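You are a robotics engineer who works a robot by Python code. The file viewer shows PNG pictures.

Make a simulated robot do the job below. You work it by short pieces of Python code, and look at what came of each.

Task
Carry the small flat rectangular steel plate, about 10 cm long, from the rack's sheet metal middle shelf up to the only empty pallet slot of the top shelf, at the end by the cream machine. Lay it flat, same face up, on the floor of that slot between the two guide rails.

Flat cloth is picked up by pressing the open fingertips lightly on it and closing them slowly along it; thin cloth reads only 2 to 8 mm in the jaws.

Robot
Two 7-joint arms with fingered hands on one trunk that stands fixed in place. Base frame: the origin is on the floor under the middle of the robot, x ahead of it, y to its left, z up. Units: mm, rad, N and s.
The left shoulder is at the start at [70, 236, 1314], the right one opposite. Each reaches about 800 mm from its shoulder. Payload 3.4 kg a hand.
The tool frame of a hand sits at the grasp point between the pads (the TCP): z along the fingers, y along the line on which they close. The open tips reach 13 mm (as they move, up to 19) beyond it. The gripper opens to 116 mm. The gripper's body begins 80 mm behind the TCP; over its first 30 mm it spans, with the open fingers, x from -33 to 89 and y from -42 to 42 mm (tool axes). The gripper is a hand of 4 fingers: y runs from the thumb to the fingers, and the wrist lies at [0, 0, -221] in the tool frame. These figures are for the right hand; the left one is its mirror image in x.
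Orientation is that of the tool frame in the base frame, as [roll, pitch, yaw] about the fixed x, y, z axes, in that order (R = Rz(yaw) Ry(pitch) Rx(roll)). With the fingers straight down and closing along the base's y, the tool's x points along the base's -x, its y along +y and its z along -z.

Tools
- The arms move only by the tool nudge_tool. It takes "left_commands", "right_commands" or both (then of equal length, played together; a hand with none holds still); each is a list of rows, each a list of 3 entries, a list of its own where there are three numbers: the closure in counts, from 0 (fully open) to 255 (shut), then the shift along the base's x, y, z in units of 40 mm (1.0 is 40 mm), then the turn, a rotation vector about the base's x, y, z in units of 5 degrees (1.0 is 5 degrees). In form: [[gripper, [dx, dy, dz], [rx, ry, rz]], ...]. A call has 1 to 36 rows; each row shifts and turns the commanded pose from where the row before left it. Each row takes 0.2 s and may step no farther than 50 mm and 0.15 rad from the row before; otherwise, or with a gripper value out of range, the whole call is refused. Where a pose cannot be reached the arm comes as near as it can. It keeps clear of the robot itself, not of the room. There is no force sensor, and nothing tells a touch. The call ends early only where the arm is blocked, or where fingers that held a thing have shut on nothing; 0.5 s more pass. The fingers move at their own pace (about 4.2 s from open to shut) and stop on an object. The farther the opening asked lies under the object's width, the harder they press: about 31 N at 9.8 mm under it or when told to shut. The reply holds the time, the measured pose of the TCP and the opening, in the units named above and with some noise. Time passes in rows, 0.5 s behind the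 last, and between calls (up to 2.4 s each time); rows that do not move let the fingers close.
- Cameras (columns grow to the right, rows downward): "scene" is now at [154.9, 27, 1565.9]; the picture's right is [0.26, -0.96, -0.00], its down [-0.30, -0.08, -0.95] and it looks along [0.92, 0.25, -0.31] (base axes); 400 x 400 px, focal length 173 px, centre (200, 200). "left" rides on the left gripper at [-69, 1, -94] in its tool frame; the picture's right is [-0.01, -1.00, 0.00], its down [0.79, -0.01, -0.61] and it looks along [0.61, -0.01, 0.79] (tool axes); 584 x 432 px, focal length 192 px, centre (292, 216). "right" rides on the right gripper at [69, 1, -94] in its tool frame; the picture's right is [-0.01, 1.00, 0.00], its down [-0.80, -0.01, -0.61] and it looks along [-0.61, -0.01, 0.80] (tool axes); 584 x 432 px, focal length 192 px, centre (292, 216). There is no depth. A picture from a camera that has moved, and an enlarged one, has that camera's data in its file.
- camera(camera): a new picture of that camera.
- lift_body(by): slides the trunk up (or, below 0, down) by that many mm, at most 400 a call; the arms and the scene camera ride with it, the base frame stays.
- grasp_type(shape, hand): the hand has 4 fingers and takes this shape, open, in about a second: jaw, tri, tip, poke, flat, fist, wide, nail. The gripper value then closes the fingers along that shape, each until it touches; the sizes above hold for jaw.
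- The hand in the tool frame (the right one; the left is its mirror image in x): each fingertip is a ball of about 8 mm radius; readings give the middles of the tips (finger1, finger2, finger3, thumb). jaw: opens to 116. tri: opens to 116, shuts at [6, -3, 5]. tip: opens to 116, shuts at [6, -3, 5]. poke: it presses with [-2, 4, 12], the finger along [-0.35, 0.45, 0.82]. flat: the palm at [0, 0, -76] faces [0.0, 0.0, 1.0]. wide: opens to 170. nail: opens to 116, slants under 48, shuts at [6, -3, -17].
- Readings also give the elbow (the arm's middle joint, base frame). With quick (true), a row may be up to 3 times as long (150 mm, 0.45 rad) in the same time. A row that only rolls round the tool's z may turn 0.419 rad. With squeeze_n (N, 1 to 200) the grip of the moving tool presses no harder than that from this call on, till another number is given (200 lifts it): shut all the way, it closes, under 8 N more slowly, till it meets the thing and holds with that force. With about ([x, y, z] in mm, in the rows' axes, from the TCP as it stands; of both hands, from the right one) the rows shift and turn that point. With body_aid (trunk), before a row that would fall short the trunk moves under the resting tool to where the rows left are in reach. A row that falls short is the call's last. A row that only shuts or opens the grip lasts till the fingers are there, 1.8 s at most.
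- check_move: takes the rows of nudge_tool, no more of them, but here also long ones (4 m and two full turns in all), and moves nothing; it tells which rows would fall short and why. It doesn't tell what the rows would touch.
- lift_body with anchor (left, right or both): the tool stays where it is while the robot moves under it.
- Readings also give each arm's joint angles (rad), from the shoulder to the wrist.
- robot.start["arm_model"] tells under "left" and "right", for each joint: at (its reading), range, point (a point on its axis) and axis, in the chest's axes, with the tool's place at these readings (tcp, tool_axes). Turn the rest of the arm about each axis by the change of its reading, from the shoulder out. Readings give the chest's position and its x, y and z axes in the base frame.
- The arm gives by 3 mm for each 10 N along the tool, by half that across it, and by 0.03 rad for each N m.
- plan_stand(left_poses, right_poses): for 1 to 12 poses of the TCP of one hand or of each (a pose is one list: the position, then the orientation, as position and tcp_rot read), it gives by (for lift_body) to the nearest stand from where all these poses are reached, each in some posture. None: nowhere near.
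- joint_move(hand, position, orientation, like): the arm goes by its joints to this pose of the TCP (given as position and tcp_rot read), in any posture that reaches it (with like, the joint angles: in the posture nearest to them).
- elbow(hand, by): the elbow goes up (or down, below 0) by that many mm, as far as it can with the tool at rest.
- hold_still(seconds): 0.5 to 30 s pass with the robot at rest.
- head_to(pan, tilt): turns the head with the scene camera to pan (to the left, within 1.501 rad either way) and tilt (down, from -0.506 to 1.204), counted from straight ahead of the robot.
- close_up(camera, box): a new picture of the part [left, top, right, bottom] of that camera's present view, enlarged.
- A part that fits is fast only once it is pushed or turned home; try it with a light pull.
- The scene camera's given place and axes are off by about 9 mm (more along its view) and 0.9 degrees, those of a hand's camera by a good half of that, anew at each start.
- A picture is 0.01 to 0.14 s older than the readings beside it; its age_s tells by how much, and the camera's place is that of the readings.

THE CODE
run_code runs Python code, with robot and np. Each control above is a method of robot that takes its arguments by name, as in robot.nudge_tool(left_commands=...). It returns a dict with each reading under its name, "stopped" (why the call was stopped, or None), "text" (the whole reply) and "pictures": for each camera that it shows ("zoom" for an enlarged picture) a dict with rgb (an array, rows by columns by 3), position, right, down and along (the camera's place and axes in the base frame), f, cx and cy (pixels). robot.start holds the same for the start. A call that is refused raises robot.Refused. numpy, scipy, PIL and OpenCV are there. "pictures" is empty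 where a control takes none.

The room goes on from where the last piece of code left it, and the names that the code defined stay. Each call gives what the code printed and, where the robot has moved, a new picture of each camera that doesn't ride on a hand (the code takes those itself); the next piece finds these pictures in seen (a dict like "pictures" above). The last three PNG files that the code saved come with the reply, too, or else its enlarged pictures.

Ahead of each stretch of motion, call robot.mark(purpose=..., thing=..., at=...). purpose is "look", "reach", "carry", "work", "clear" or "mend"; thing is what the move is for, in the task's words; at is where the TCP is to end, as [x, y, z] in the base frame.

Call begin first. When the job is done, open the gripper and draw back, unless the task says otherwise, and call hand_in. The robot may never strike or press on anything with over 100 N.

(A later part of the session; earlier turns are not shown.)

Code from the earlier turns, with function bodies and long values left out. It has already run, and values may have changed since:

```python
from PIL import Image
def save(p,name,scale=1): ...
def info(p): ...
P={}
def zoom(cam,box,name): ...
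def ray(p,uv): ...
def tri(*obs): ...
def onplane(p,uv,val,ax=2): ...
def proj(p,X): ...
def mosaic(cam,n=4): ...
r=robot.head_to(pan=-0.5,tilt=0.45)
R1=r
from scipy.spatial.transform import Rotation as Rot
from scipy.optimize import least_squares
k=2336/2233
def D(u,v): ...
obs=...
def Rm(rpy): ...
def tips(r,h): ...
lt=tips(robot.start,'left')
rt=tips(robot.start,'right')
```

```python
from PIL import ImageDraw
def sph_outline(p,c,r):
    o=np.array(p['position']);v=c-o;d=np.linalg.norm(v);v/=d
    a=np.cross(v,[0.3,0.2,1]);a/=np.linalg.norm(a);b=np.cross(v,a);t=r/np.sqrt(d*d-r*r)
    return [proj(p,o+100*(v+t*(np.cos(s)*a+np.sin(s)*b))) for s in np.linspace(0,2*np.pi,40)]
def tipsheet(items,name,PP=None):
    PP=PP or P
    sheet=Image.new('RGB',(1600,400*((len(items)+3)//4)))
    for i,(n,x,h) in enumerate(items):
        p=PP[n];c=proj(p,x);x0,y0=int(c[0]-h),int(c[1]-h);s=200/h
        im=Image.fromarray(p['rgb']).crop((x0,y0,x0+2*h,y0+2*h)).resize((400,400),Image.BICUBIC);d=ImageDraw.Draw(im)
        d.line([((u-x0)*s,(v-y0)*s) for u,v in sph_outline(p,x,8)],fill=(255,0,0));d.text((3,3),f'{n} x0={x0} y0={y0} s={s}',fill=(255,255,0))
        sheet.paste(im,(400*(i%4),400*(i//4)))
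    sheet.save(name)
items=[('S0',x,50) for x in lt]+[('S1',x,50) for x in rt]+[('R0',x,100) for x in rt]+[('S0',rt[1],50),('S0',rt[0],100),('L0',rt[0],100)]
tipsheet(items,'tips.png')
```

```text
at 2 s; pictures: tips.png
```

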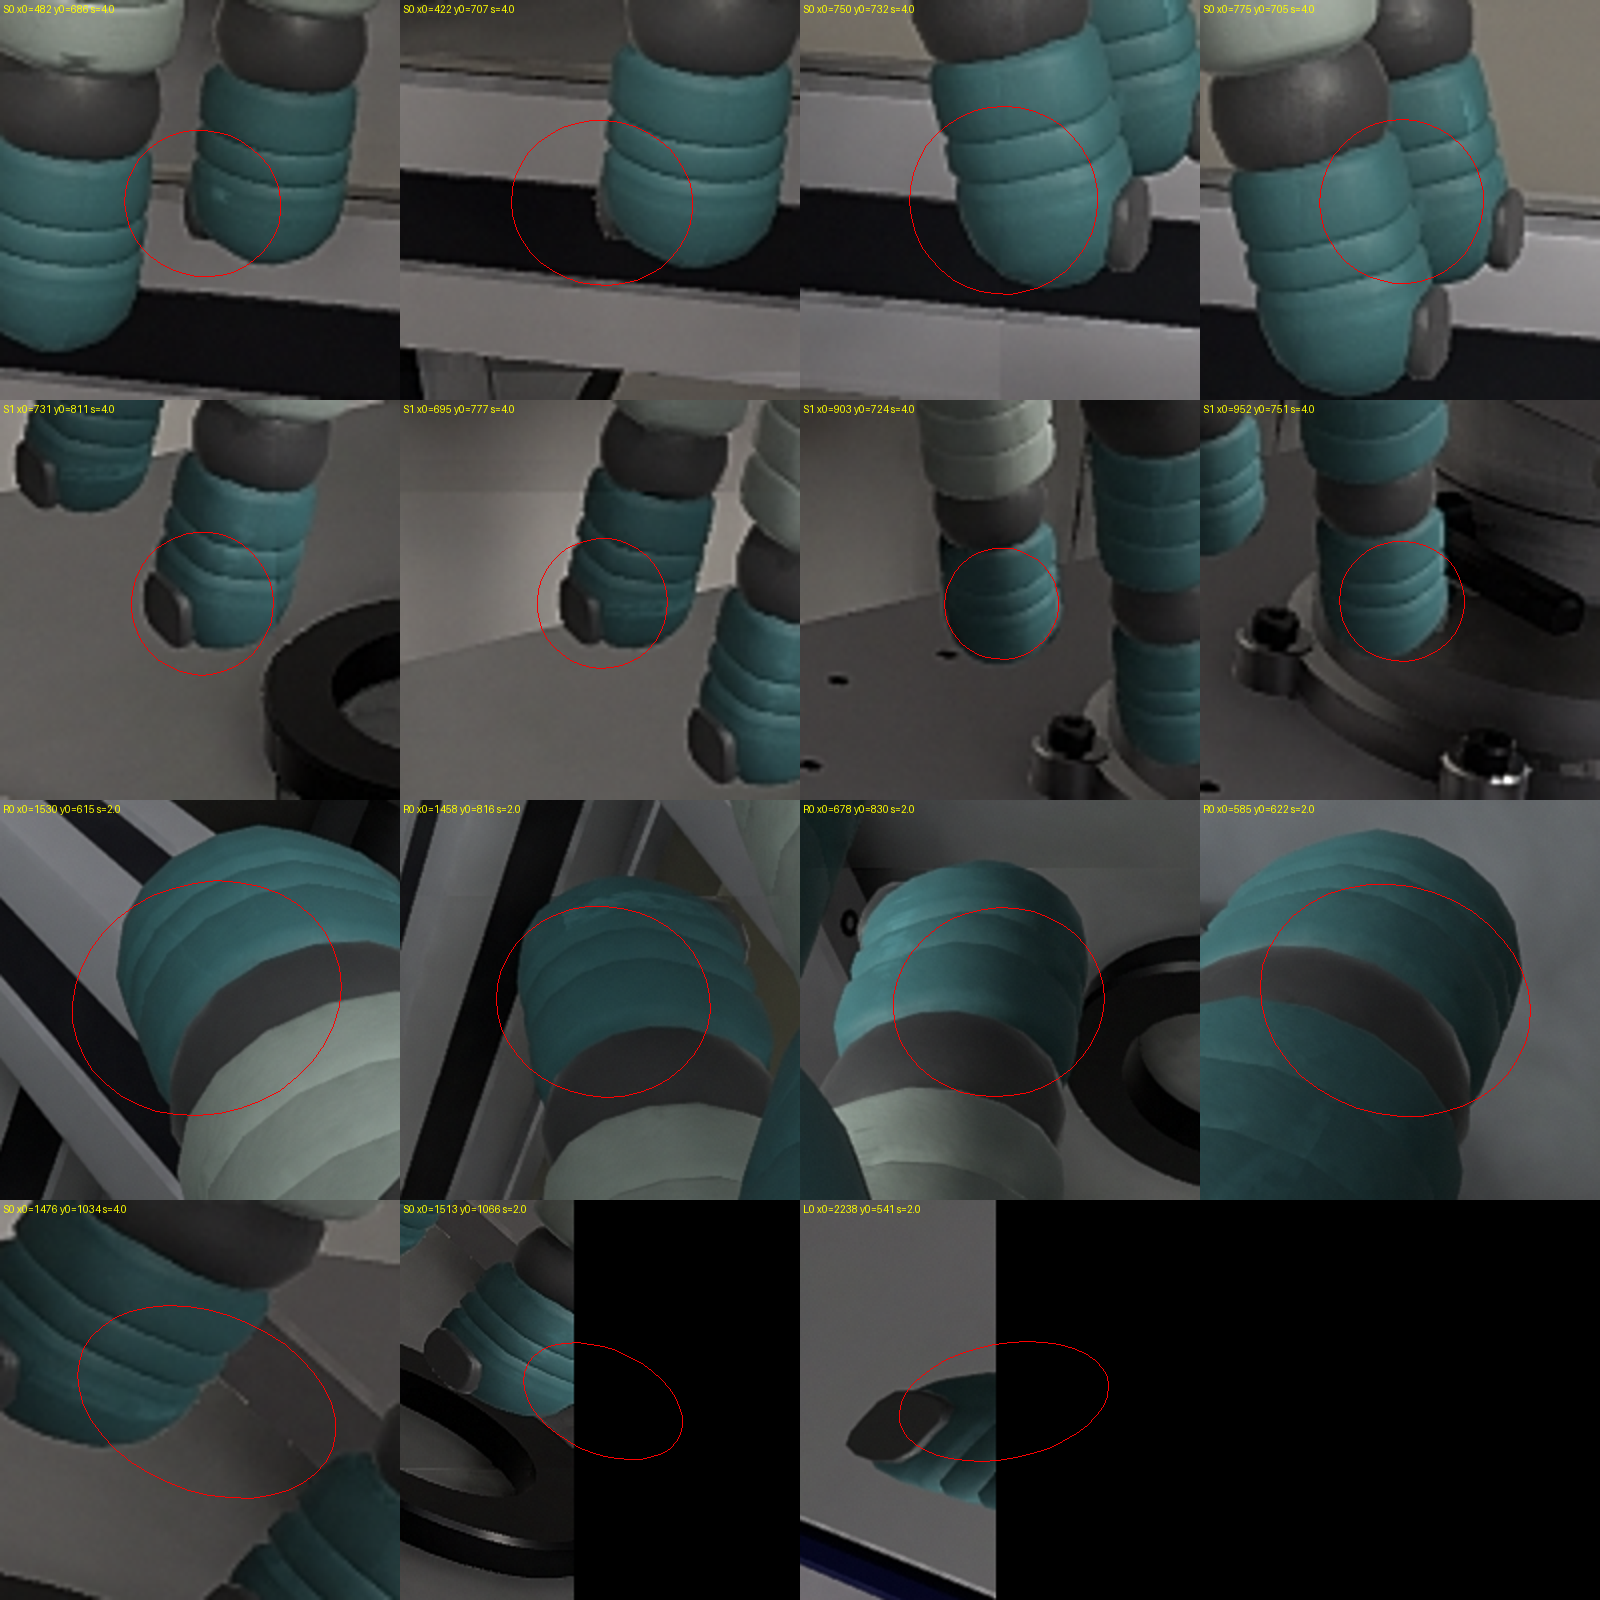

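```python
known=[]
for n,x,o in [('S0',lt[0],(16.2,-2.8)),('S0',lt[1],(22.5,-4.8)),('S0',lt[2],(10.8,0)),('S0',lt[3],(8.5,1)),('S1',rt[0],(5.2,-4.5)),('S1',rt[1],(7.5,-3.8)),('S1',rt[2],(.3,1)),('S1',rt[3],(-3.8,-1))]:
    known.append((n,x,proj(P[n],x)+o,2.5))
for n,x,o in [('R0',rt[0],(22,-22)),('R0',rt[1],(11,-11)),('R0',rt[2],(-9,-20)),('R0',rt[3],(-5,-22)),('S0',rt[1],(-25,-12)),('S0',rt[0],(-35,-20))]:
    known.append((n,x,proj(P[n],x)+o,7))
camof={'S0':0,'S1':0,'zs1':0,'R0':1,'zr1':1,'L0':2}
def corr(p,e):
    M=np.array([p['right'],p['down'],p['along']]).T
    U,_,Vt=np.linalg.svd(M);M=U@Vt
    q=dict(p);q['position']=np.array(p['position'])+M@e[:3];M2=M@Rot.from_rotvec(e[3:6]).as_matrix()
    q['right'],q['down'],q['along']=M2.T
    q['f']=p['f']*(1+e[6])
    return q
groups=[(2,['A','B','C','D'],0.5),(2,['Ab','Bb'],0.5),(2,['screwF','screwB'],1),(2,['h%d'%i for i in range(1,10)],.5),(2,['g1','g2','g3','P1'],.5),(2,['light','red'],15)]
def BA(fsig=1e-4,verbose=True):
    names=list(obs)
    X0=np.array([tri(*[(P[n],uv) for n,uv in obs[m]])[0] for m in names])
    def res(z):
        E=z[:21].reshape(3,7);X=dict(zip(names,z[21:].reshape(-1,3)))
        Q={n:corr(P[n],E[c]) for n,c in camof.items()}
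        r=[]
        for m in names:
            for n,uv in obs[m]: r+=list((proj(Q[n],X[m])-uv)/(P[n]['f']/450))
        for n,x,uv,s in known: r+=list((proj(Q[n],x)-uv)/s)
        for ax,g,s in groups:
            v=np.array([X[m][ax] for m in g]);r+=list((v-v.mean())/s)
        r.append((X['screwF'][2]-X['Ab'][2]-3)/2)
        r+=list((X['A']+X['C']-X['B']-X['D'])/0.7)
        r.append((X['B']-X['A'])@(X['D']-X['A'])/100/0.7)
        r+=list((X['A']-X['Ab'])[:2]/1);r+=list((X['B']-X['Bb'])[:2]/1)
        for c,sc in zip(range(3),[1,.6,.6]):
            r+=list(E[c]/(sc*np.array([6,6,10,.011,.011,.011,fsig])))
        return np.array(r)
    s=least_squares(res,np.r_[np.zeros(21),X0.ravel()],loss='soft_l1',x_scale='jac')
    E=s.x[:21].reshape(3,7);X=dict(zip(names,s.x[21:].reshape(-1,3)))
    Q={n:corr(P[n],E[c]) for n,c in camof.items()}
    print('cost',s.cost);print(np.round(E,4))
    if verbose:
        for m in names: print(m,np.round(X[m],1),[np.round(proj(Q[n],X[m])-uv,1).tolist() for n,uv in obs[m]])
        print([np.round(proj(Q[n],x)-uv,1).tolist() for n,x,uv,s_ in known])
    print('AB',np.linalg.norm(X['A']-X['B']),'AD',np.linalg.norm(X['A']-X['D']),'th',X['A'][2]-X['Ab'][2],'ctr',(X['A']+X['C'])/2)
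    return E,X,Q
np.set_printoptions(suppress=True,linewidth=160)
E,X,Q=BA()
_=BA(0.02,False)
```

```text
cost 78.2620779357635
[[ -6.376    1.3203 -13.1791   0.0015   0.0102  -0.013   -0.    ]
 [ -3.6792   2.7855   3.6488   0.0052   0.0193  -0.0023   0.    ]
 [ -0.2187   1.0777   0.9081  -0.0074  -0.      -0.0023   0.    ]]
screwF [ 463.3 -131.1 1101.3] [[1.1, -0.7], [0.2, -0.7], [1.8, -0.7]]
screwB [ 889.5 -128.1 1101.9] [[-1.7, 1.7], [-1.1, 0.6]]
A [ 650.9 -252.  1118.1] [[0.9, 0.3], [-0.6, -0.1], [-0.7, 0.2]]
B [ 688.7 -303.2 1118. ] [[0.0, 1.1], [0.2, 1.1], [-1.0, -1.7]]
C [ 765.9 -246.1 1118.1] [[0.6, 0.8], [-0.7, -0.1], [-2.0, -0.0]]
D [ 728.1 -195.  1118.2] [[-1.7, 1.3], [-0.8, 1.6]]
Ab [ 651.  -252.3 1102.8] [[-0.3, -0.1], [-0.8, -0.9], [-1.1, 0.3]]
Bb [ 688.8 -303.2 1102.9] [[-0.2, 0.7], [-0.2, -0.0]]
h1 [ 516.6    1.1 1234.4] [[-0.4, -0.2], [0.4, 0.1]]
h2 [ 516.8   50.3 1234.4] [[0.2, 0.1], [-0.2, -0.0]]
h3 [ 566.6    1.1 1234.4] [[-0.7, 0.1], [0.6, -0.1]]
h4 [ 616.4    1.3 1234.4] [[-0.4, 0.3], [0.2, -0.3]]
h5 [ 664.7    1.3 1234.4] [[0.1, 0.4], [-0.2, -0.3]]
h6 [ 715.2    1.3 1234.4] [[0.4, 0.1], [-0.4, -0.0]]
h7 [ 765.1    1.7 1234.4] [[0.4, 0.4], [-0.5, -0.3]]
h8 [ 814.7    1.7 1234.4] [[-0.3, 0.3], [0.1, -0.3]]
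h9 [ 814.1   51.  1234.4] [[0.4, 0.2], [-0.3, -0.2]]
capTL [ 450.1  -52.7 1525.4] [[0.3, -1.9], [-0.2, 1.8]]
capTR [ 450.   -92.7 1525. ] [[0.0, -0.2], [-0.0, 0.2]]
capBL [ 442.4  -51.9 1487.5] [[0.1, -0.5], [-0.0, 0.5]]
capBR [ 441.4  -90.5 1488.3] [[-0.0, 0.2], [0.0, -0.2]]
pin [ 881.4  -32.4 1540.4] [[-0.1, 0.6], [0.1, -0.6]]
railtip [ 461.5  -19.2 1526.9] [[0.2, -0.9], [-0.1, 0.8]]
P1 [ 526.4 -607.1 1103.8] [[-1.8, 9.3], [-0.8, 0.4]]
P8 [ 478.8 -159.3  847.1] [[-1.2, -0.4], [-0.8, -0.9]]
P7 [474.5 277.3 934.1] [[-0.1, -0.6], [-0.3, -0.8]]
g1 [ 562.8 -641.4 1103.7] [[28.8, -2.1], [1.0, -0.1]]
g2 [ 563.1 -693.4 1103.7] [[27.5, -1.9], [0.9, -0.1]]
g3 [ 563.4 -744.7 1103.7] [[23.1, -1.9], [0.8, -0.1]]
light [ 135.  -113.7  275.3] [[0.2, -0.4], [0.2, -1.0]]
red [131.4 125.8 275.2] [[-0.2, 0.6], [-0.3, 1.7]]
blockhole [ 432.4  100.5 1231.5] [[0.6, -0.3], [-0.3, 0.3], [-0.1, -0.1]]
postTR [ 450.1  -92.3 1445.4] [[-0.0, 0.1], [0.0, -0.1]]
postTL [ 440.9  -52.4 1448.6] [[0.2, -0.7], [-0.0, 0.7]]
[[1.7, 0.1], [0.6, 0.4], [0.1, -1.5], [-0.7, -0.6], [1.3, 0.1], [-0.4, 0.7], [-1.6, 0.7], [0.7, 2.2], [0.5, 3.4], [3.7, -0.0], [1.2, 8.7], [-4.5, -2.4], [-12.0, 1.7], [-12.4, 2.3]]
AB 63.616582501244864 AD 96.00668442904525 th 15.347476488569328 ctr [ 708.41191452 -249.09294241 1118.11534569]
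cost 74.04241401740711
[[-6.1108  2.0782 -9.0231  0.0037  0.0095 -0.013  -0.0105]
 [-3.4272  2.8909  1.8506  0.0043  0.0176 -0.0023  0.013 ]
 [-0.0639  0.3913  0.2021 -0.0019  0.0007 -0.0022  0.0011]]
AB 63.41516897297514 AD 95.79113283408657 th 15.27234502730198 ctr [ 708.47431212 -249.39095487 1118.09700198]
at 2 s; pictures: none, as the robot has not moved
```

```python
for g in ['g1','g2','g3']: obs.pop(g)
groups=[(2,['A','B','C','D'],0.5),(2,['Ab','Bb'],0.5),(2,['screwF','screwB'],1),(2,['h%d'%i for i in range(1,10)],.5),(2,['light','red'],15),(0,['capTL','capTR','capBL','capBR','postTR','postTL'],1.5)]
E,X,Q=BA()
xf=np.mean([X[m][0] for m in ['postTR','postTL']]);print('front x',xf)
print('beam bottom edge R0',onplane(Q['R0'],D(1116,1293),xf,0),'slot',onplane(Q['R0'],D(100,1415),xf,0),onplane(Q['R0'],D(100,1570),xf,0))
print('beam S0',onplane(Q['S0'],(1000,855),xf,0),onplane(Q['S0'],(1000,775),xf,0))
for z in (1483,1485,1488,1490): print('L0 edge',onplane(Q['L0'],D(1116,404),z),onplane(Q['L0'],D(1116,362),z))
print('left cap',[onplane(Q['S0'],uv,xf,0) for uv in [(308,648),(369,650),(380,722)]])
print('left rail tip',onplane(Q['S0'],(440,652),1527),'right rail tip',onplane(Q['S0'],(1103,681),1527))
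print('mid shelf edge',onplane(Q['R0'],D(1116,535),1100),onplane(Q['R0'],D(1385,533),1100),onplane(Q['R0'],D(1278,1072),1100))
for nm,uvs in [('ring1',[(900,757),(1086,760),(988,684),(1000,838)]),('ring2',[(780,925),(933,925),(850,869),(868,981)])]:
    print(nm,[onplane(Q['R0'],D(*uv),1114).tolist() for uv in uvs])
print('stud P6',tri((Q['S0'],(698,1243)),(Q['S1'],(26,1407))))
print('top pallet block/stud',[onplane(Q['S1'],(1011,487),x,0).tolist() for x in (380,385,390)],[onplane(Q['S1'],uv,432,0).tolist() for uv in [(826,412),(1069,425),(826,556)]])
print('P1 corner',onplane(Q['S1'],(1027,937),1125),onplane(Q['S1'],(847,808),1125))
```

```text
cost 15.484805660740097
[[ -6.5632   1.462  -12.1035   0.0016   0.0108  -0.013   -0.    ]
 [ -1.0057   2.4782   3.1396  -0.0006   0.0023  -0.0014   0.    ]
 [  0.0174   0.0436  -0.1387  -0.0001   0.0006  -0.0011  -0.    ]]
screwF [ 469.1 -133.1 1093. ] [[0.5, -0.1], [0.3, -0.1], [0.9, 0.2]]
screwB [ 907.2 -133.  1093.2] [[-0.3, 0.3], [-0.2, 0.2]]
A [ 664.3 -258.5 1106.5] [[0.0, 0.3], [-1.0, 0.2], [-0.2, 0.3]]
B [ 703.4 -311.8 1106.4] [[0.4, 0.9], [0.8, 0.7], [0.0, -2.0]]
C [ 783.3 -253.3 1106.5] [[0.5, -0.1], [-0.1, -1.4], [-1.3, -0.6]]
D [ 744.2 -200.  1106.5] [[-1.5, 0.8], [-0.6, 1.4]]
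Ab [ 664.2 -258.9 1091. ] [[-0.9, -0.2], [-0.8, -0.3], [-0.5, 0.3]]
Bb [ 703.5 -311.9 1091. ] [[0.4, 0.3], [0.6, 0.1]]
h1 [ 521.6    1.  1230.3] [[-0.4, -0.1], [0.4, 0.1]]
h2 [ 521.9   50.7 1230.3] [[0.2, 0.1], [-0.2, -0.1]]
h3 [ 572.2    0.9 1230.3] [[-0.7, 0.1], [0.5, -0.2]]
h4 [ 622.6    1.1 1230.3] [[-0.4, 0.3], [0.2, -0.3]]
h5 [ 671.4    1.  1230.3] [[0.1, 0.4], [-0.2, -0.4]]
h6 [ 722.4    1.1 1230.3] [[0.4, 0.1], [-0.4, -0.1]]
h7 [ 772.9    1.4 1230.3] [[0.4, 0.4], [-0.5, -0.4]]
h8 [ 823.     1.4 1230.3] [[-0.3, 0.3], [0.1, -0.3]]
h9 [ 822.5   51.2 1230.3] [[0.4, 0.3], [-0.3, -0.2]]
capTL [ 450.2  -52.8 1524.8] [[1.5, -1.2], [-1.2, 2.0]]
capTR [ 450.3  -92.5 1524.5] [[1.0, 0.3], [-1.3, 0.1]]
capBL [ 449.2  -52.9 1485.6] [[-0.7, -0.7], [0.8, 0.4]]
capBR [ 449.2  -92.6 1486.1] [[-1.0, -0.1], [1.3, -0.2]]
pin [ 890.   -33.1 1539.7] [[-0.1, 0.7], [0.1, -0.6]]
railtip [ 465.7  -19.5 1526. ] [[0.2, -0.9], [-0.1, 0.7]]
P1 [ 513.8 -590.4 1130.3] [[1.6, -0.4], [0.6, 0.1]]
P8 [ 487.5 -163.9  828.4] [[-0.1, -0.0], [-0.0, -0.0]]
P7 [486.8 285.8 912.4] [[-0.1, -0.6], [-0.3, -0.8]]
light [ 137.7 -121.8  241.2] [[0.1, -0.3], [0.1, -0.5]]
red [136.7 123.2 240.9] [[-0.1, 0.2], [-0.1, 0.5]]
blockhole [ 438.1  102.1 1225.4] [[0.2, -0.2], [0.2, 0.5], [0.1, 0.3]]
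postTR [ 450.2  -92.1 1445.1] [[0.9, 0.4], [-1.2, -0.1]]
postTL [ 449.1  -53.7 1445.4] [[-0.9, -1.1], [1.3, 0.6]]
[[0.8, -0.4], [-0.6, -0.0], [0.2, -1.9], [-0.5, -1.1], [1.3, 0.1], [-0.6, 0.5], [-1.3, 0.4], [1.2, 2.0], [-2.8, -0.4], [2.5, -2.8], [3.2, 5.8], [-4.4, -1.8], [-9.5, 2.3], [-9.2, 3.3]]
AB 66.10566482778584 AD 99.07380438839033 th 15.471249131395325 ctr [ 723.78134924 -255.92018253 1106.46197661]
front x 449.6606051152983
beam bottom edge R0 [ 449.7 -237.7 1446. ] slot [ 449.7 -362.3 1458.7] [ 449.7 -347.4 1472.2]
beam S0 [ 449.7   15.6 1446.5] [ 449.7   19.4 1484.3]
L0 edge [ 446.4  153.8 1483. ] [ 451.2  153.9 1483. ]
L0 edge [ 446.6  153.8 1485. ] [ 451.4  153.9 1485. ]
L0 edge [ 447.   153.8 1488. ] [ 451.7  153.9 1488. ]
L0 edge [ 447.3  153.8 1490. ] [ 451.8  153.9 1490. ]
left cap [array([ 449.7,  394. , 1524.3]), array([ 449.7,  352.4, 1525. ]), array([ 449.7,  353.6, 1485.4])]
left rail tip [ 441.1  299.  1527. ] right rail tip [ 454.9  -17.8 1527. ]
mid shelf edge [ 447.6 -236.8 1100. ] [ 447.9 -100.2 1100. ] [ 909.4  -97.2 1100. ]
ring1 [[569.8, -366.3, 1114.0], [573.1, -255.9, 1114.0], [522.9, -308.6, 1114.0], [631.6, -313.3, 1114.0]]
ring2 [[708.2, -477.2, 1114.0], [709.5, -368.9, 1114.0], [656.8, -415.8, 1114.0], [768.2, -427.6, 1114.0]]
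stud P6 (array([ 399.7,  150.7, 1223.8]), [0.1, 0.1])
top pallet block/stud [[380.0, -276.6, 1548.8], [385.0, -281.5, 1548.6], [390.0, -286.4, 1548.5]] [[432.0, -213.8, 1576.5], [432.0, -362.6, 1577.0], [432.0, -216.1, 1517.4]]
P1 corner [ 527. -527. 1125.] [ 861.4 -521.  1125. ]
at 2 s; pictures: none, as the robot has not moved
```

```python
from scipy.interpolate import PchipInterpolator, CubicSpline
Rdown=np.diag([-1.,1,-1])
def Rtool(th,psi): return Rot.from_euler('z',psi,degrees=True).as_matrix()@Rot.from_euler('y',-th,degrees=True).as_matrix()@Rdown
def pose_w(W,th,psi):
    R=Rtool(th,psi);return np.array(W,float)+221*R[:,2],R
def rows_from(p0,R0,poses,grips):
    rows=[]
    for (p,R),g in zip(poses,grips):
        rows.append([int(round(g)),((p-p0)/40).tolist(),(Rot.from_matrix(R@R0.T).as_rotvec()/np.radians(5)).tolist()]);p0,R0=p,R
    return rows
def spline(keys,mk,step=32,rstep=0.11,ramp=2.0):
    keys=np.array(keys,float);ps=[mk(k_) for k_ in keys]
    def dist(a,b): return max(np.linalg.norm(a[0]-b[0])/step,Rot.from_matrix(a[1]@b[1].T).magnitude()/rstep)
    t=np.r_[0,np.cumsum([dist(a,b) for a,b in zip(ps,ps[1:])])]
    f=PchipInterpolator(t,keys);tt=np.linspace(0,t[-1],400);pp=[mk(f(u)) for u in tt]
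    s=np.r_[0,np.cumsum([dist(a,b) for a,b in zip(pp,pp[1:])])]
    n=1
    while True:
        v=np.array([min(1,(i+1)/(ramp+1),(n-i)/(ramp+1)) for i in range(n)])
        if v.sum()>=s[-1]:break
        n+=1
    return [mk(f(u)) for u in np.interp(np.cumsum(v)/v.sum()*s[-1],s,tt)]
mkw=lambda k_:pose_w(k_[:3],k_[3],k_[4])
def pose_pinch(c,th,psi,tipz=10):
    R=Rtool(th,psi);return np.array(c,float)-R@np.array([19,0,tipz]),R
def rpy(R): return Rot.from_matrix(R).as_euler('xyz').tolist()
cur=R1
p0,Rr0=np.array(cur['right_position']),Rm(cur['right_tcp_rot'])
for th in (10,20,25,28,30,32,35,38):
    p,R=pose_pinch([725,-255,1101],th,36.2)
    r=robot.plan_stand(right_poses=[p.tolist()+rpy(R)])
    print(th,np.round(p),np.round(p-221*R[:,2]),round(np.linalg.norm(p-221*R[:,2]-[69,-236,1314.5])),r['text'])
print('machine wall',onplane(Q['R0'],D(1540,355),0),onplane(Q['R0'],D(1638,0),0),onplane(Q['L0'],D(942,410),0),onplane(Q['L0'],D(985,830),0))
print('cabinet',onplane(Q['R0'],D(641,330),0),onplane(Q['R0'],D(565,92),0))
```

```text
10 [ 739. -245. 1114.] [ 708. -268. 1332.] 640 by: None
20 [ 737. -246. 1117.] [ 676. -291. 1325.] 609 by: None
25 [ 735. -247. 1118.] [ 660. -302. 1318.] 595 by: None
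28 [ 735. -248. 1119.] [ 651. -309. 1314.] 587 by: None
30 [ 734. -248. 1119.] [ 645. -313. 1311.] 581 by: None
32 [ 734. -249. 1120.] [ 639. -318. 1307.] 576 by: None
35 [ 733. -249. 1120.] [ 631. -324. 1301.] 569 by: None
38 [ 732. -250. 1121.] [ 622. -330. 1295.] 562 by: None
machine wall [466.5 491.    0. ] [ 54.9 485.6   0. ] [237.6 483.7   0. ] [-774.4  500.6    0. ]
cabinet [  417.7 -1029.6     0. ] [  132.8 -1025.2    -0. ]
at 2 s; pictures: scene
```

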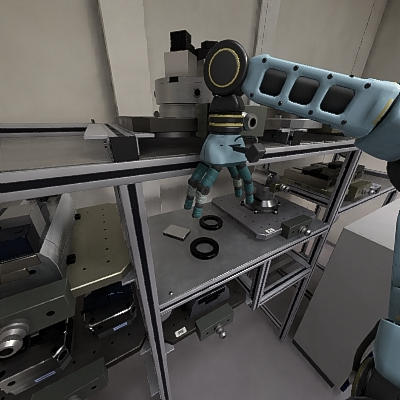

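```python
for th in (40,42,45,50,55,60):
    p,R=pose_pinch([725,-255,1101],th,36.2)
    r=robot.plan_stand(right_poses=[p.tolist()+rpy(R)])
    print(th,np.round(p),np.round(p-221*R[:,2]),round(np.linalg.norm(p-221*R[:,2]-[69,-236,1314.5])),r['text'])
for th in (30,33,36,40,45):
    p,R=pose_pinch([725,-255,1101],th,36.2);Wg=p-221*R[:,2]
    keys=[[402.5,-237.5,1616,0,0],[360,-236,1608,1,0],[335,-242,1520,10,8],[350,-280,1400,26,25],[450,-318,1352,th,35],list(Wg+[-25,-12,42])+[th,36.2],list(Wg)+[th,36.2]]
    ps=spline(keys,mkw)
    r=robot.check_move(right_commands=rows_from(p0,Rr0,ps,[50]*len(ps)))
    print(th,len(ps),r['text'])
print(r.keys())
```

```text
40 [ 732. -250. 1121.] [ 617. -334. 1290.] 557 by: None
42 [ 731. -251. 1121.] [ 612. -338. 1285.] 553 by: None
45 [ 730. -251. 1122.] [ 604. -344. 1278.] 547 by: 0.0
50 [ 729. -252. 1122.] [ 592. -352. 1264.] 538 by: 0.0
55 [ 727. -253. 1122.] [ 581. -360. 1249.] 531 by: 0.0
60 [ 726. -255. 1122.] [ 571. -368. 1233.] 526 by: -100.0
30 21 right hand would fall short: row 18, 19, 20, 21 (row 18: joint 1, 2 at its end (1 is at the shoulder); short by 12.0 mm and 0.0 rad; another posture of the arm reaches the last pose; with body_aid the robot looks for a place from which the rows are in reach)
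right fingertips at the last pose, as now bent (base frame): [[683.0, -202.0, 1106.0], [710.0, -182.0, 1125.0], [787.0, -289.0, 1125.0], [761.0, -308.0, 1106.0]]
33 21 right hand would fall short: row 18, 19, 20, 21 (row 18: joint 1, 2 at its end (1 is at the shoulder); short by 3.0 mm and 0.0 rad; another posture of the arm reaches the last pose; with body_aid the robot looks for a place from which the rows are in reach)
right fingertips at the last pose, as now bent (base frame): [[683.0, -202.0, 1106.0], [708.0, -183.0, 1127.0], [786.0, -290.0, 1127.0], [761.0, -309.0, 1106.0]]
36 21 right hand would fall short: row 19, 20, 21 (row 19: joint 1, 2 at its end (1 is at the shoulder); short by 23.0 mm and 0.0 rad; another posture of the arm reaches the last pose; with body_aid the robot looks for a place from which the rows are in reach)
right fingertips at the last pose, as now bent (base frame): [[683.0, -202.0, 1106.0], [708.0, -184.0, 1128.0], [785.0, -291.0, 1128.0], [761.0, -309.0, 1106.0]]
40 21 right hand would fall short: row 19, 20, 21 (row 19: joint 1, 2 at its end (1 is at the shoulder); short by 12.0 mm and 0.0 rad; another posture of the arm reaches the last pose; with body_aid the robot looks for a place from which the rows are in reach)
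right fingertips at the last pose, as now bent (base frame): [[682.0, -202.0, 1106.0], [706.0, -185.0, 1130.0], [784.0, -292.0, 1130.0], [760.0, -309.0, 1106.0]]
45 21 right hand would fall short: row 20, 21 (row 20: joint 1, 2, 5 at its end (1 is at the shoulder); short by 20.0 mm and 0.0 rad; another posture of the arm reaches the last pose; with body_aid the robot looks for a place from which the rows are in reach)
right fingertips at the last pose, as now bent (base frame): [[682.0, -202.0, 1106.0], [704.0, -187.0, 1133.0], [782.0, -293.0, 1133.0], [760.0, -309.0, 1106.0]]
dict_keys(['stopped', 'text', 'right hand would fall short', 'right fingertips at the last pose, as now bent (base frame)', 'pictures'])
at 2 s; pictures: scene
```

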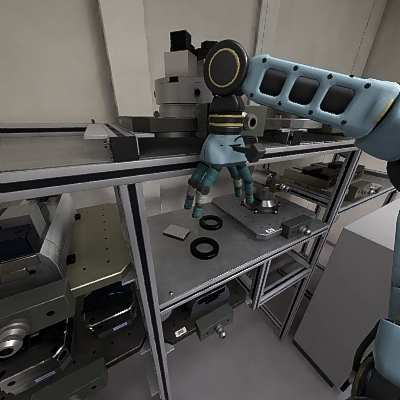

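```python
AM=robot.start['arm_model']
def FK(h,q,chest=None):
    m=AM[h];c=np.array(chest if chest is not None else cur['chest position']);CA=np.array(cur['chest axes']).T
    R=np.eye(3);t=np.zeros(3);pts=[];axs=[]
    for a,pt,q0,qi in zip(m['axis'],m['point'],m['at'],q):
        a=np.array(a);a=a/np.linalg.norm(a);pt=np.array(pt)
        pts.append(R@pt+t);axs.append(R@a)
        Ri=Rot.from_rotvec(a*(qi-q0)).as_matrix();t=t+R@(pt-Ri@pt);R=R@Ri
    return c+CA@(R@np.array(m['tcp'])+t),CA@R@np.array(m['tool_axes']).T,c+np.array(pts)@CA.T,np.array(axs)@CA.T
q0=np.array(cur['right_joint angles']);print(np.round(FK('right',q0)[0]),np.round(FK('right',q0)[2]))
for e in (0.035,.2,.4,.6,.8,1,2.2,2.513):
    q=q0.copy();q[3]=e;pts=FK('right',q)[2];print(e,round(np.linalg.norm(pts[5]-pts[1])),end='; ')
print()
import time
th=33
p,R=pose_pinch([725,-255,1101],th,36.2);Wg=p-221*R[:,2]
for (x3,y3,z3),(x4,y4,z4) in [((340,-330,1400),(440,-360,1330)),((330,-380,1400),(440,-400,1330)),((310,-400,1380),(420,-400,1330)),((330,-280,1360),(420,-318,1320)),((300,-340,1380),(400,-350,1320)),((280,-400,1400),(380,-400,1320))]:
    keys=[[402.5,-237.5,1616,0,0],[360,-238,1608,1,0],[325,-260,1520,10,8],[x3,y3,z3,26,25],[x4,y4,z4,th,35],list(Wg+[-25,-12,42])+[th,36.2],list(Wg)+[th,36.2]]
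    ps=spline(keys,mkw);t0=time.time()
    r=robot.check_move(right_commands=rows_from(p0,Rr0,ps,[50]*len(ps)))
    print((x3,y3,z3),len(ps),r['right hand would fall short'],round(time.time()-t0,1))
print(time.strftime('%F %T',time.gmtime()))
```

```text
[ 399. -236. 1397.] [[  69. -169. 1315.]
 [  69. -236. 1315.]
 [  90. -290. 1373.]
 [ 160. -398. 1517.]
 [ 242. -359. 1564.]
 [ 398. -237. 1619.]
 [ 399. -237. 1564.]]
0.035 578; 0.2 580; 0.4 577; 0.6 568; 0.8 554; 1 534; 2.2 314; 2.513 235; 
(340, -330, 1400) 22 row 19, 20, 21, 22 (row 19: joint 1, 2 at its end (1 is at the shoulder); short by 4.0 mm and 0.0 rad; another posture of the arm reaches the last pose; with body_aid the robot looks for a place from which the rows are in reach) 0.5
Traceback (most recent call last):
  File "code12", line 22, in <module>
    print((x3,y3,z3),len(ps),r['right hand would fall short'],round(time.time()-t0,1))
                             ~^^^^^^^^^^^^^^^^^^^^^^^^^^^^^^^
KeyError: 'right hand would fall short'
at 2 s; pictures: scene
```

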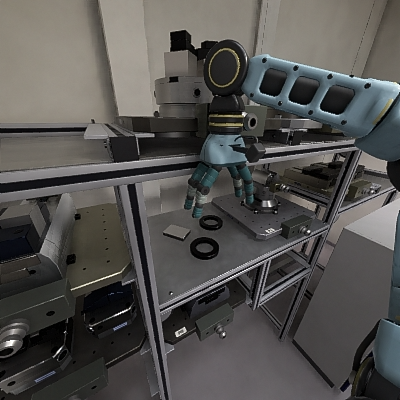

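```python
def chk(rows,**kw):
    r=robot.check_move(right_commands=rows,**kw);return r.get('right hand would fall short') or ('OK '+r['text'].split('\n')[0])
for x3,y3,z3 in [(330,-340,1400),(330,-360,1400),(330,-380,1400),(310,-400,1380),(330,-280,1360),(300,-340,1380),(300,-310,1380),(310,-360,1400),(280,-400,1400),(350,-380,1380)]:
    keys=[[402.5,-237.5,1616,0,0],[360,-238,1608,1,0],[325,-260,1520,10,8],[x3,y3,z3,26,25],[430,min(y3-10,-320),1335,th,35],list(Wg+[-25,-12,42])+[th,36.2],list(Wg)+[th,36.2]]
    ps=spline(keys,mkw)
    print((x3,y3,z3),len(ps),chk(rows_from(p0,Rr0,ps,[50]*len(ps))))
```

```text
(330, -340, 1400) 22 OK every row is in reach
(330, -360, 1400) 22 OK every row is in reach
(330, -380, 1400) 23 OK every row is in reach
(310, -400, 1380) 24 OK every row is in reach
(330, -280, 1360) 22 row 20, 21, 22 (row 20: joint 1, 2 at its end (1 is at the shoulder); short by 29.0 mm and 0.0 rad; another posture of the arm reaches the last pose; with body_aid the robot looks for a place from which the rows are in reach)
(300, -340, 1380) 23 OK every row is in reach
(300, -310, 1380) 23 OK every row is in reach
(310, -360, 1400) 23 OK every row is in reach
(280, -400, 1400) 24 OK every row is in reach
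(350, -380, 1380) 23 OK every row is in reach
at 2 s; pictures: scene
```

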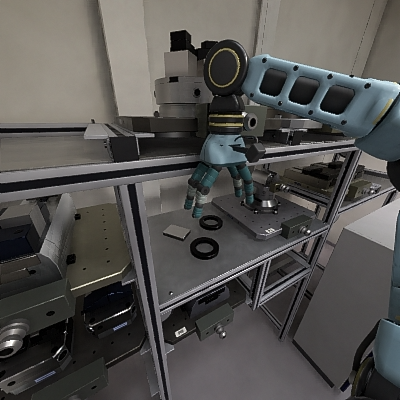

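```python
BOX={'top':([449,-1100,1445],[930,394,1487]),'post':([449,-93,0],[489,-53,1445]),'mid':([449,-1050,1050],[930,-93,1091]),
'sideP6':([449,-93,1150],[930,-20,1235]),
'block':([434,-372,1515],[475,-212,1578]),'stud':([396,-316,1528],[438,-272,1568]),'pallet':([465,-500,1525],[880,-85,1558]),'chuck':([550,-425,1555],[830,-165,1850]),
'prof':([449,-128,1487],[930,-19,1528]),'profL':([449,318,1487],[930,394,1528]),
'P1':([440,-950,1091],[900,-520,1185]),'P1stud':([398,-800,1100],[445,-680,1175]),'ring1':([523,-368,1091],[637,-255,1110]),'ring2':([662,-482,1091],[776,-368,1110]),
'P6':([398,70,1190],[480,230,1260]),'wall':([-1000,450,0],[1500,600,2500])}
def hand_spheres(op=116,sx=1,nofinger=False):
    S=[]
    if not nofinger:
        for x in (19,-19):
            for s in (1,-1):
                S+=[([x,s*(op/2+8),9],8),([x,s*(op/2+8),-15],10),([x,s*(op/2+6),-38],13),([x,s*35,-65],13)]
    S+=[([0,10,-108],36),([0,-10,-108],36),([0,0,-145],35),([0,0,-175],38),([0,0,-221],52),([sx*74,0,-102],22)]
    for x in (22,-22):
        for y in (30,-30):S.append(([x,y,-88],12))
    return S
def clearance(ps,S,skip=()):
    out={}
    for i,(p,R) in enumerate(ps):
        for c,r in S:
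            w=p+R@np.array(c)
            for n,(a,b) in BOX.items():
                if n in skip:continue
                d=np.linalg.norm(np.maximum(0,np.maximum(np.array(a)-w,w-np.array(b))))-r
                if n not in out or d<out[n][0]:out[n]=(round(d),i,np.round(c).tolist())
    return {n:v for n,v in out.items() if v[0]<70}
th=33
keys=[[402.9,-237.3,1616,0,0],[360,-238,1608,1,0],[322,-262,1520,10,8],[312,-345,1392,26,25],[430,-355,1340,th,35]]
ps=spline(keys,mkw)
for i,pp in enumerate(ps): print(i,np.round(pp[0]),np.round(pp[0]-221*pp[1][:,2]),{n:v[0] for n,v in clearance([pp],hand_spheres()).items()})
ps2=spline([keys[-1],list(Wg+[-25,-12,42])+[th,36.2],list(Wg)+[th,36.2]],mkw)
print(clearance(ps2,hand_spheres(86)))
print(chk(rows_from(p0,Rr0,ps+ps2,[60]*len(ps+ps2))))
```

```text
0 [ 393. -237. 1395.] [ 392. -237. 1616.] {'top': 22, 'block': 4, 'stud': -3, 'pallet': 35, 'prof': 67}
1 [ 372. -238. 1391.] [ 370. -238. 1612.] {'top': 43, 'block': 20, 'stud': 5, 'pallet': 57}
2 [ 355. -242. 1368.] [ 343. -242. 1589.] {'top': 64, 'block': 39, 'stud': 12}
3 [ 354. -248. 1338.] [ 331. -250. 1558.] {'block': 51, 'stud': 17}
4 [ 358. -255. 1309.] [ 323. -260. 1527.] {'block': 59, 'stud': 22}
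5 [ 367. -265. 1281.] [ 319. -274. 1496.] {'block': 64, 'stud': 31}
6 [ 377. -279. 1255.] [ 316. -294. 1467.] {'stud': 49}
7 [ 386. -293. 1229.] [ 314. -317. 1436.] {}
8 [ 396. -304. 1204.] [ 312. -339. 1405.] {}
9 [ 410. -300. 1182.] [ 318. -348. 1377.] {'mid': 69}
10 [ 438. -295. 1169.] [ 342. -352. 1360.] {'mid': 53, 'ring1': 62}
11 [ 467. -292. 1161.] [ 370. -354. 1350.] {'mid': 45, 'ring1': 37}
12 [ 498. -288. 1157.] [ 399. -355. 1343.] {'top': 61, 'mid': 40, 'ring1': 21}
13 [ 518. -287. 1155.] [ 420. -355. 1341.] {'top': 56, 'mid': 38, 'ring1': 19}
14 [ 529. -286. 1155.] [ 430. -355. 1340.] {'top': 55, 'mid': 38, 'ring1': 19}
{'top': (46, 6, [0, 0, -221]), 'mid': (3, 9, [19.0, -51.0, 9.0]), 'ring1': (20, 0, [19.0, -51.0, 9.0]), 'ring2': (48, 4, [19.0, -51.0, 9.0])}
OK every row is in reach
at 2 s; pictures: scene
```

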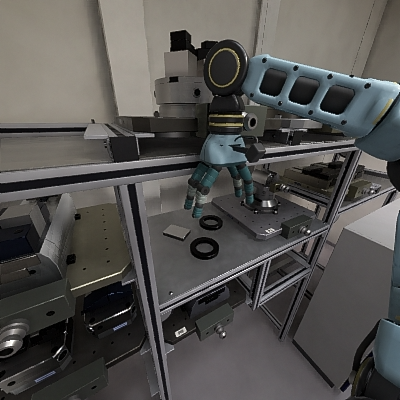

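```python
keys=[[402.9,-237.3,1616,0,0],[355,-233,1609,1,0],[316,-250,1520,10,8],[312,-345,1398,26,25],[430,-355,1350,th,35]]
ps=spline(keys,mkw)
ps2=spline([keys[-1],list(Wg+[-25,-12,42])+[th,36.2],list(Wg)+[th,36.2]],mkw)
c=chk(rows_from(p0,Rr0,ps+ps2,[60]*len(ps+ps2)));print(c,clearance(ps[1:],hand_spheres()))
if c.startswith('OK'):
    robot.mark(purpose="reach",thing="small steel plate on the middle shelf",at=[733,-249,1120])
    grips=np.clip(np.linspace(-30,60,len(ps)),0,60)
    cur=robot.nudge_tool(right_commands=rows_from(p0,Rr0,ps,grips));print(cur['text'])
    R2=cur
    P['R2']=mosaic('right');P['S2']=mosaic('scene');save(P['R2'],'R2.png',0.5);save(P['S2'],'S2.png',0.75)
```

```text
OK every row is in reach {'top': (43, 0, [0, 10, -108]), 'mid': (48, 13, [19.0, -66.0, 9.0]), 'block': (21, 0, [0, 0, -221]), 'stud': (8, 0, [0, 0, -175]), 'pallet': (57, 0, [0, 0, -175]), 'ring1': (29, 13, [19.0, -66.0, 9.0])}
t: 5.5
left_position: [393.3, 152.6, 1501.3]
left_tcp_rot: [3.14, -0.001, 3.141]
left_opening: 115.8
left_shape: jaw
left_fingertips: [[-19.2, 66.1, 5.2], [18.9, 65.9, 4.9], [18.8, -66.3, 4.3], [-19.5, -65.8, 4.6]]
left_joint angles: [2.883, 0.241, -2.384, 1.072, -0.389, 2.009, -1.021]
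left_elbow: [159.7, 283.9, 1569.2]
right_position: [530.6, -286.5, 1165.5]
right_tcp_rot: [3.14, 0.577, -2.535]
right_opening: 87.3
right_shape: jaw
right_fingertips: [[19.2, 51.5, 5.0], [-18.7, 52.2, 4.6], [-19.6, -52.2, 4.6], [19.4, -51.8, 4.4]]
right_joint angles: [-0.578, 1.969, 0.531, 1.916, 1.916, -0.806, -1.676]
right_elbow: [154.2, -484.2, 1402.8]
right joints allow a turn about the tool's z of: [5.236, -1.222]
trunk travel left (down, up): [-821.0, 119.0]
chest position: [2.7, -2.2, 1313.4]
chest axes: [[1.0, 0.0001, -0.0023], [-0.0001, 1.0, 0.0009], [0.0023, -0.0009, 1.0]]
head pan, tilt: [-0.499, 0.45]
at 5 s; pictures: scene, R2.png, S2.png
```

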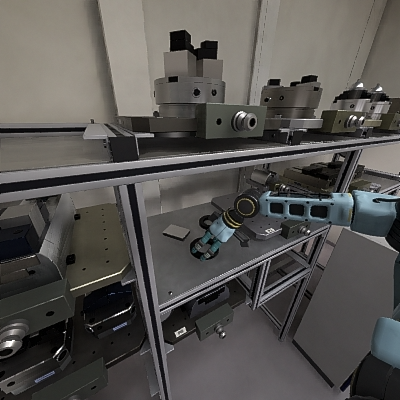

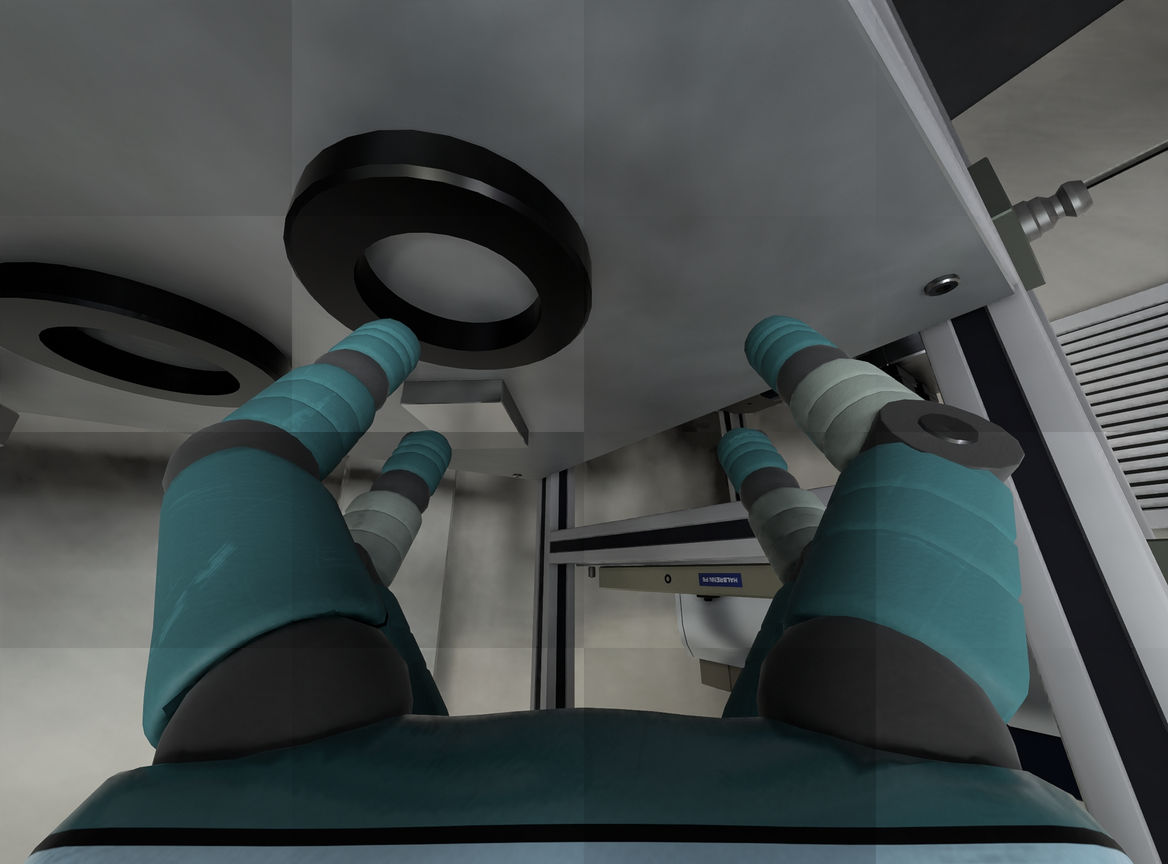

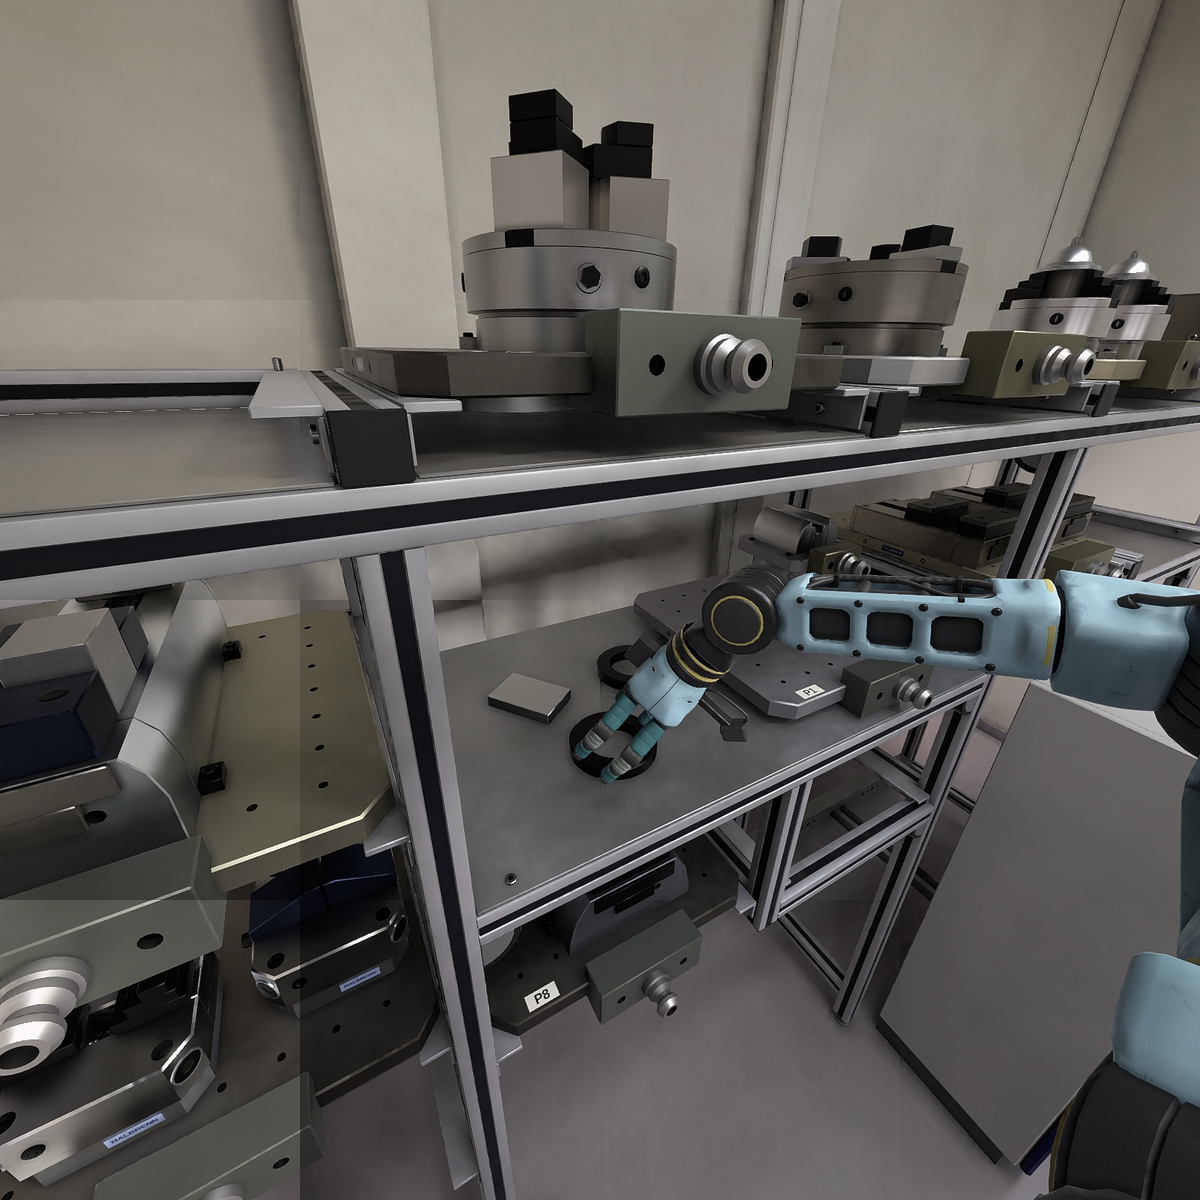

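```python
camof['R2']=1;camof['S2']=0
Q['R2']=corr(P['R2'],E[1]);Q['S2']=corr(P['S2'],E[0])
def crop(n,box,s,name,pts=(),lines=(),spheres=()):
    p=Q[n];im=Image.fromarray(p['rgb']).crop(box).resize((int((box[2]-box[0])*s),int((box[3]-box[1])*s)),Image.BICUBIC);d=ImageDraw.Draw(im)
    T=lambda uv:((uv[0]-box[0])*s,(uv[1]-box[1])*s)
    for x in pts:
        u,v=T(proj(p,x));d.ellipse((u-3,v-3,u+3,v+3),outline=(255,0,0))
    for L in lines:d.line([T(proj(p,x)) for x in L],fill=(0,255,0))
    for c,r in spheres:d.line([T(uv) for uv in sph_outline(p,c,r)],fill=(255,0,0))
    im.save(name)
crop('R2',(780,720,1100,980),4,'c.png',pts=[X[m] for m in ['A','B','C','D','Ab','Bb','screwB']])
print(proj(Q['R2'],X['screwF'])/2)
pc,Rc=ps[-1]
print(chk(rows_from(pc,Rc,ps2,[60]*len(ps2))))
```

```text
[942.893018  293.9223668]
row 7, 8, 9, 10 (row 7: joint 1, 2 at its end (1 is at the shoulder); short by 6.0 mm and 0.0 rad; another posture of the arm reaches the last pose; with body_aid the robot looks for a place from which the rows are in reach)
at 5 s; pictures: scene, c.png
```

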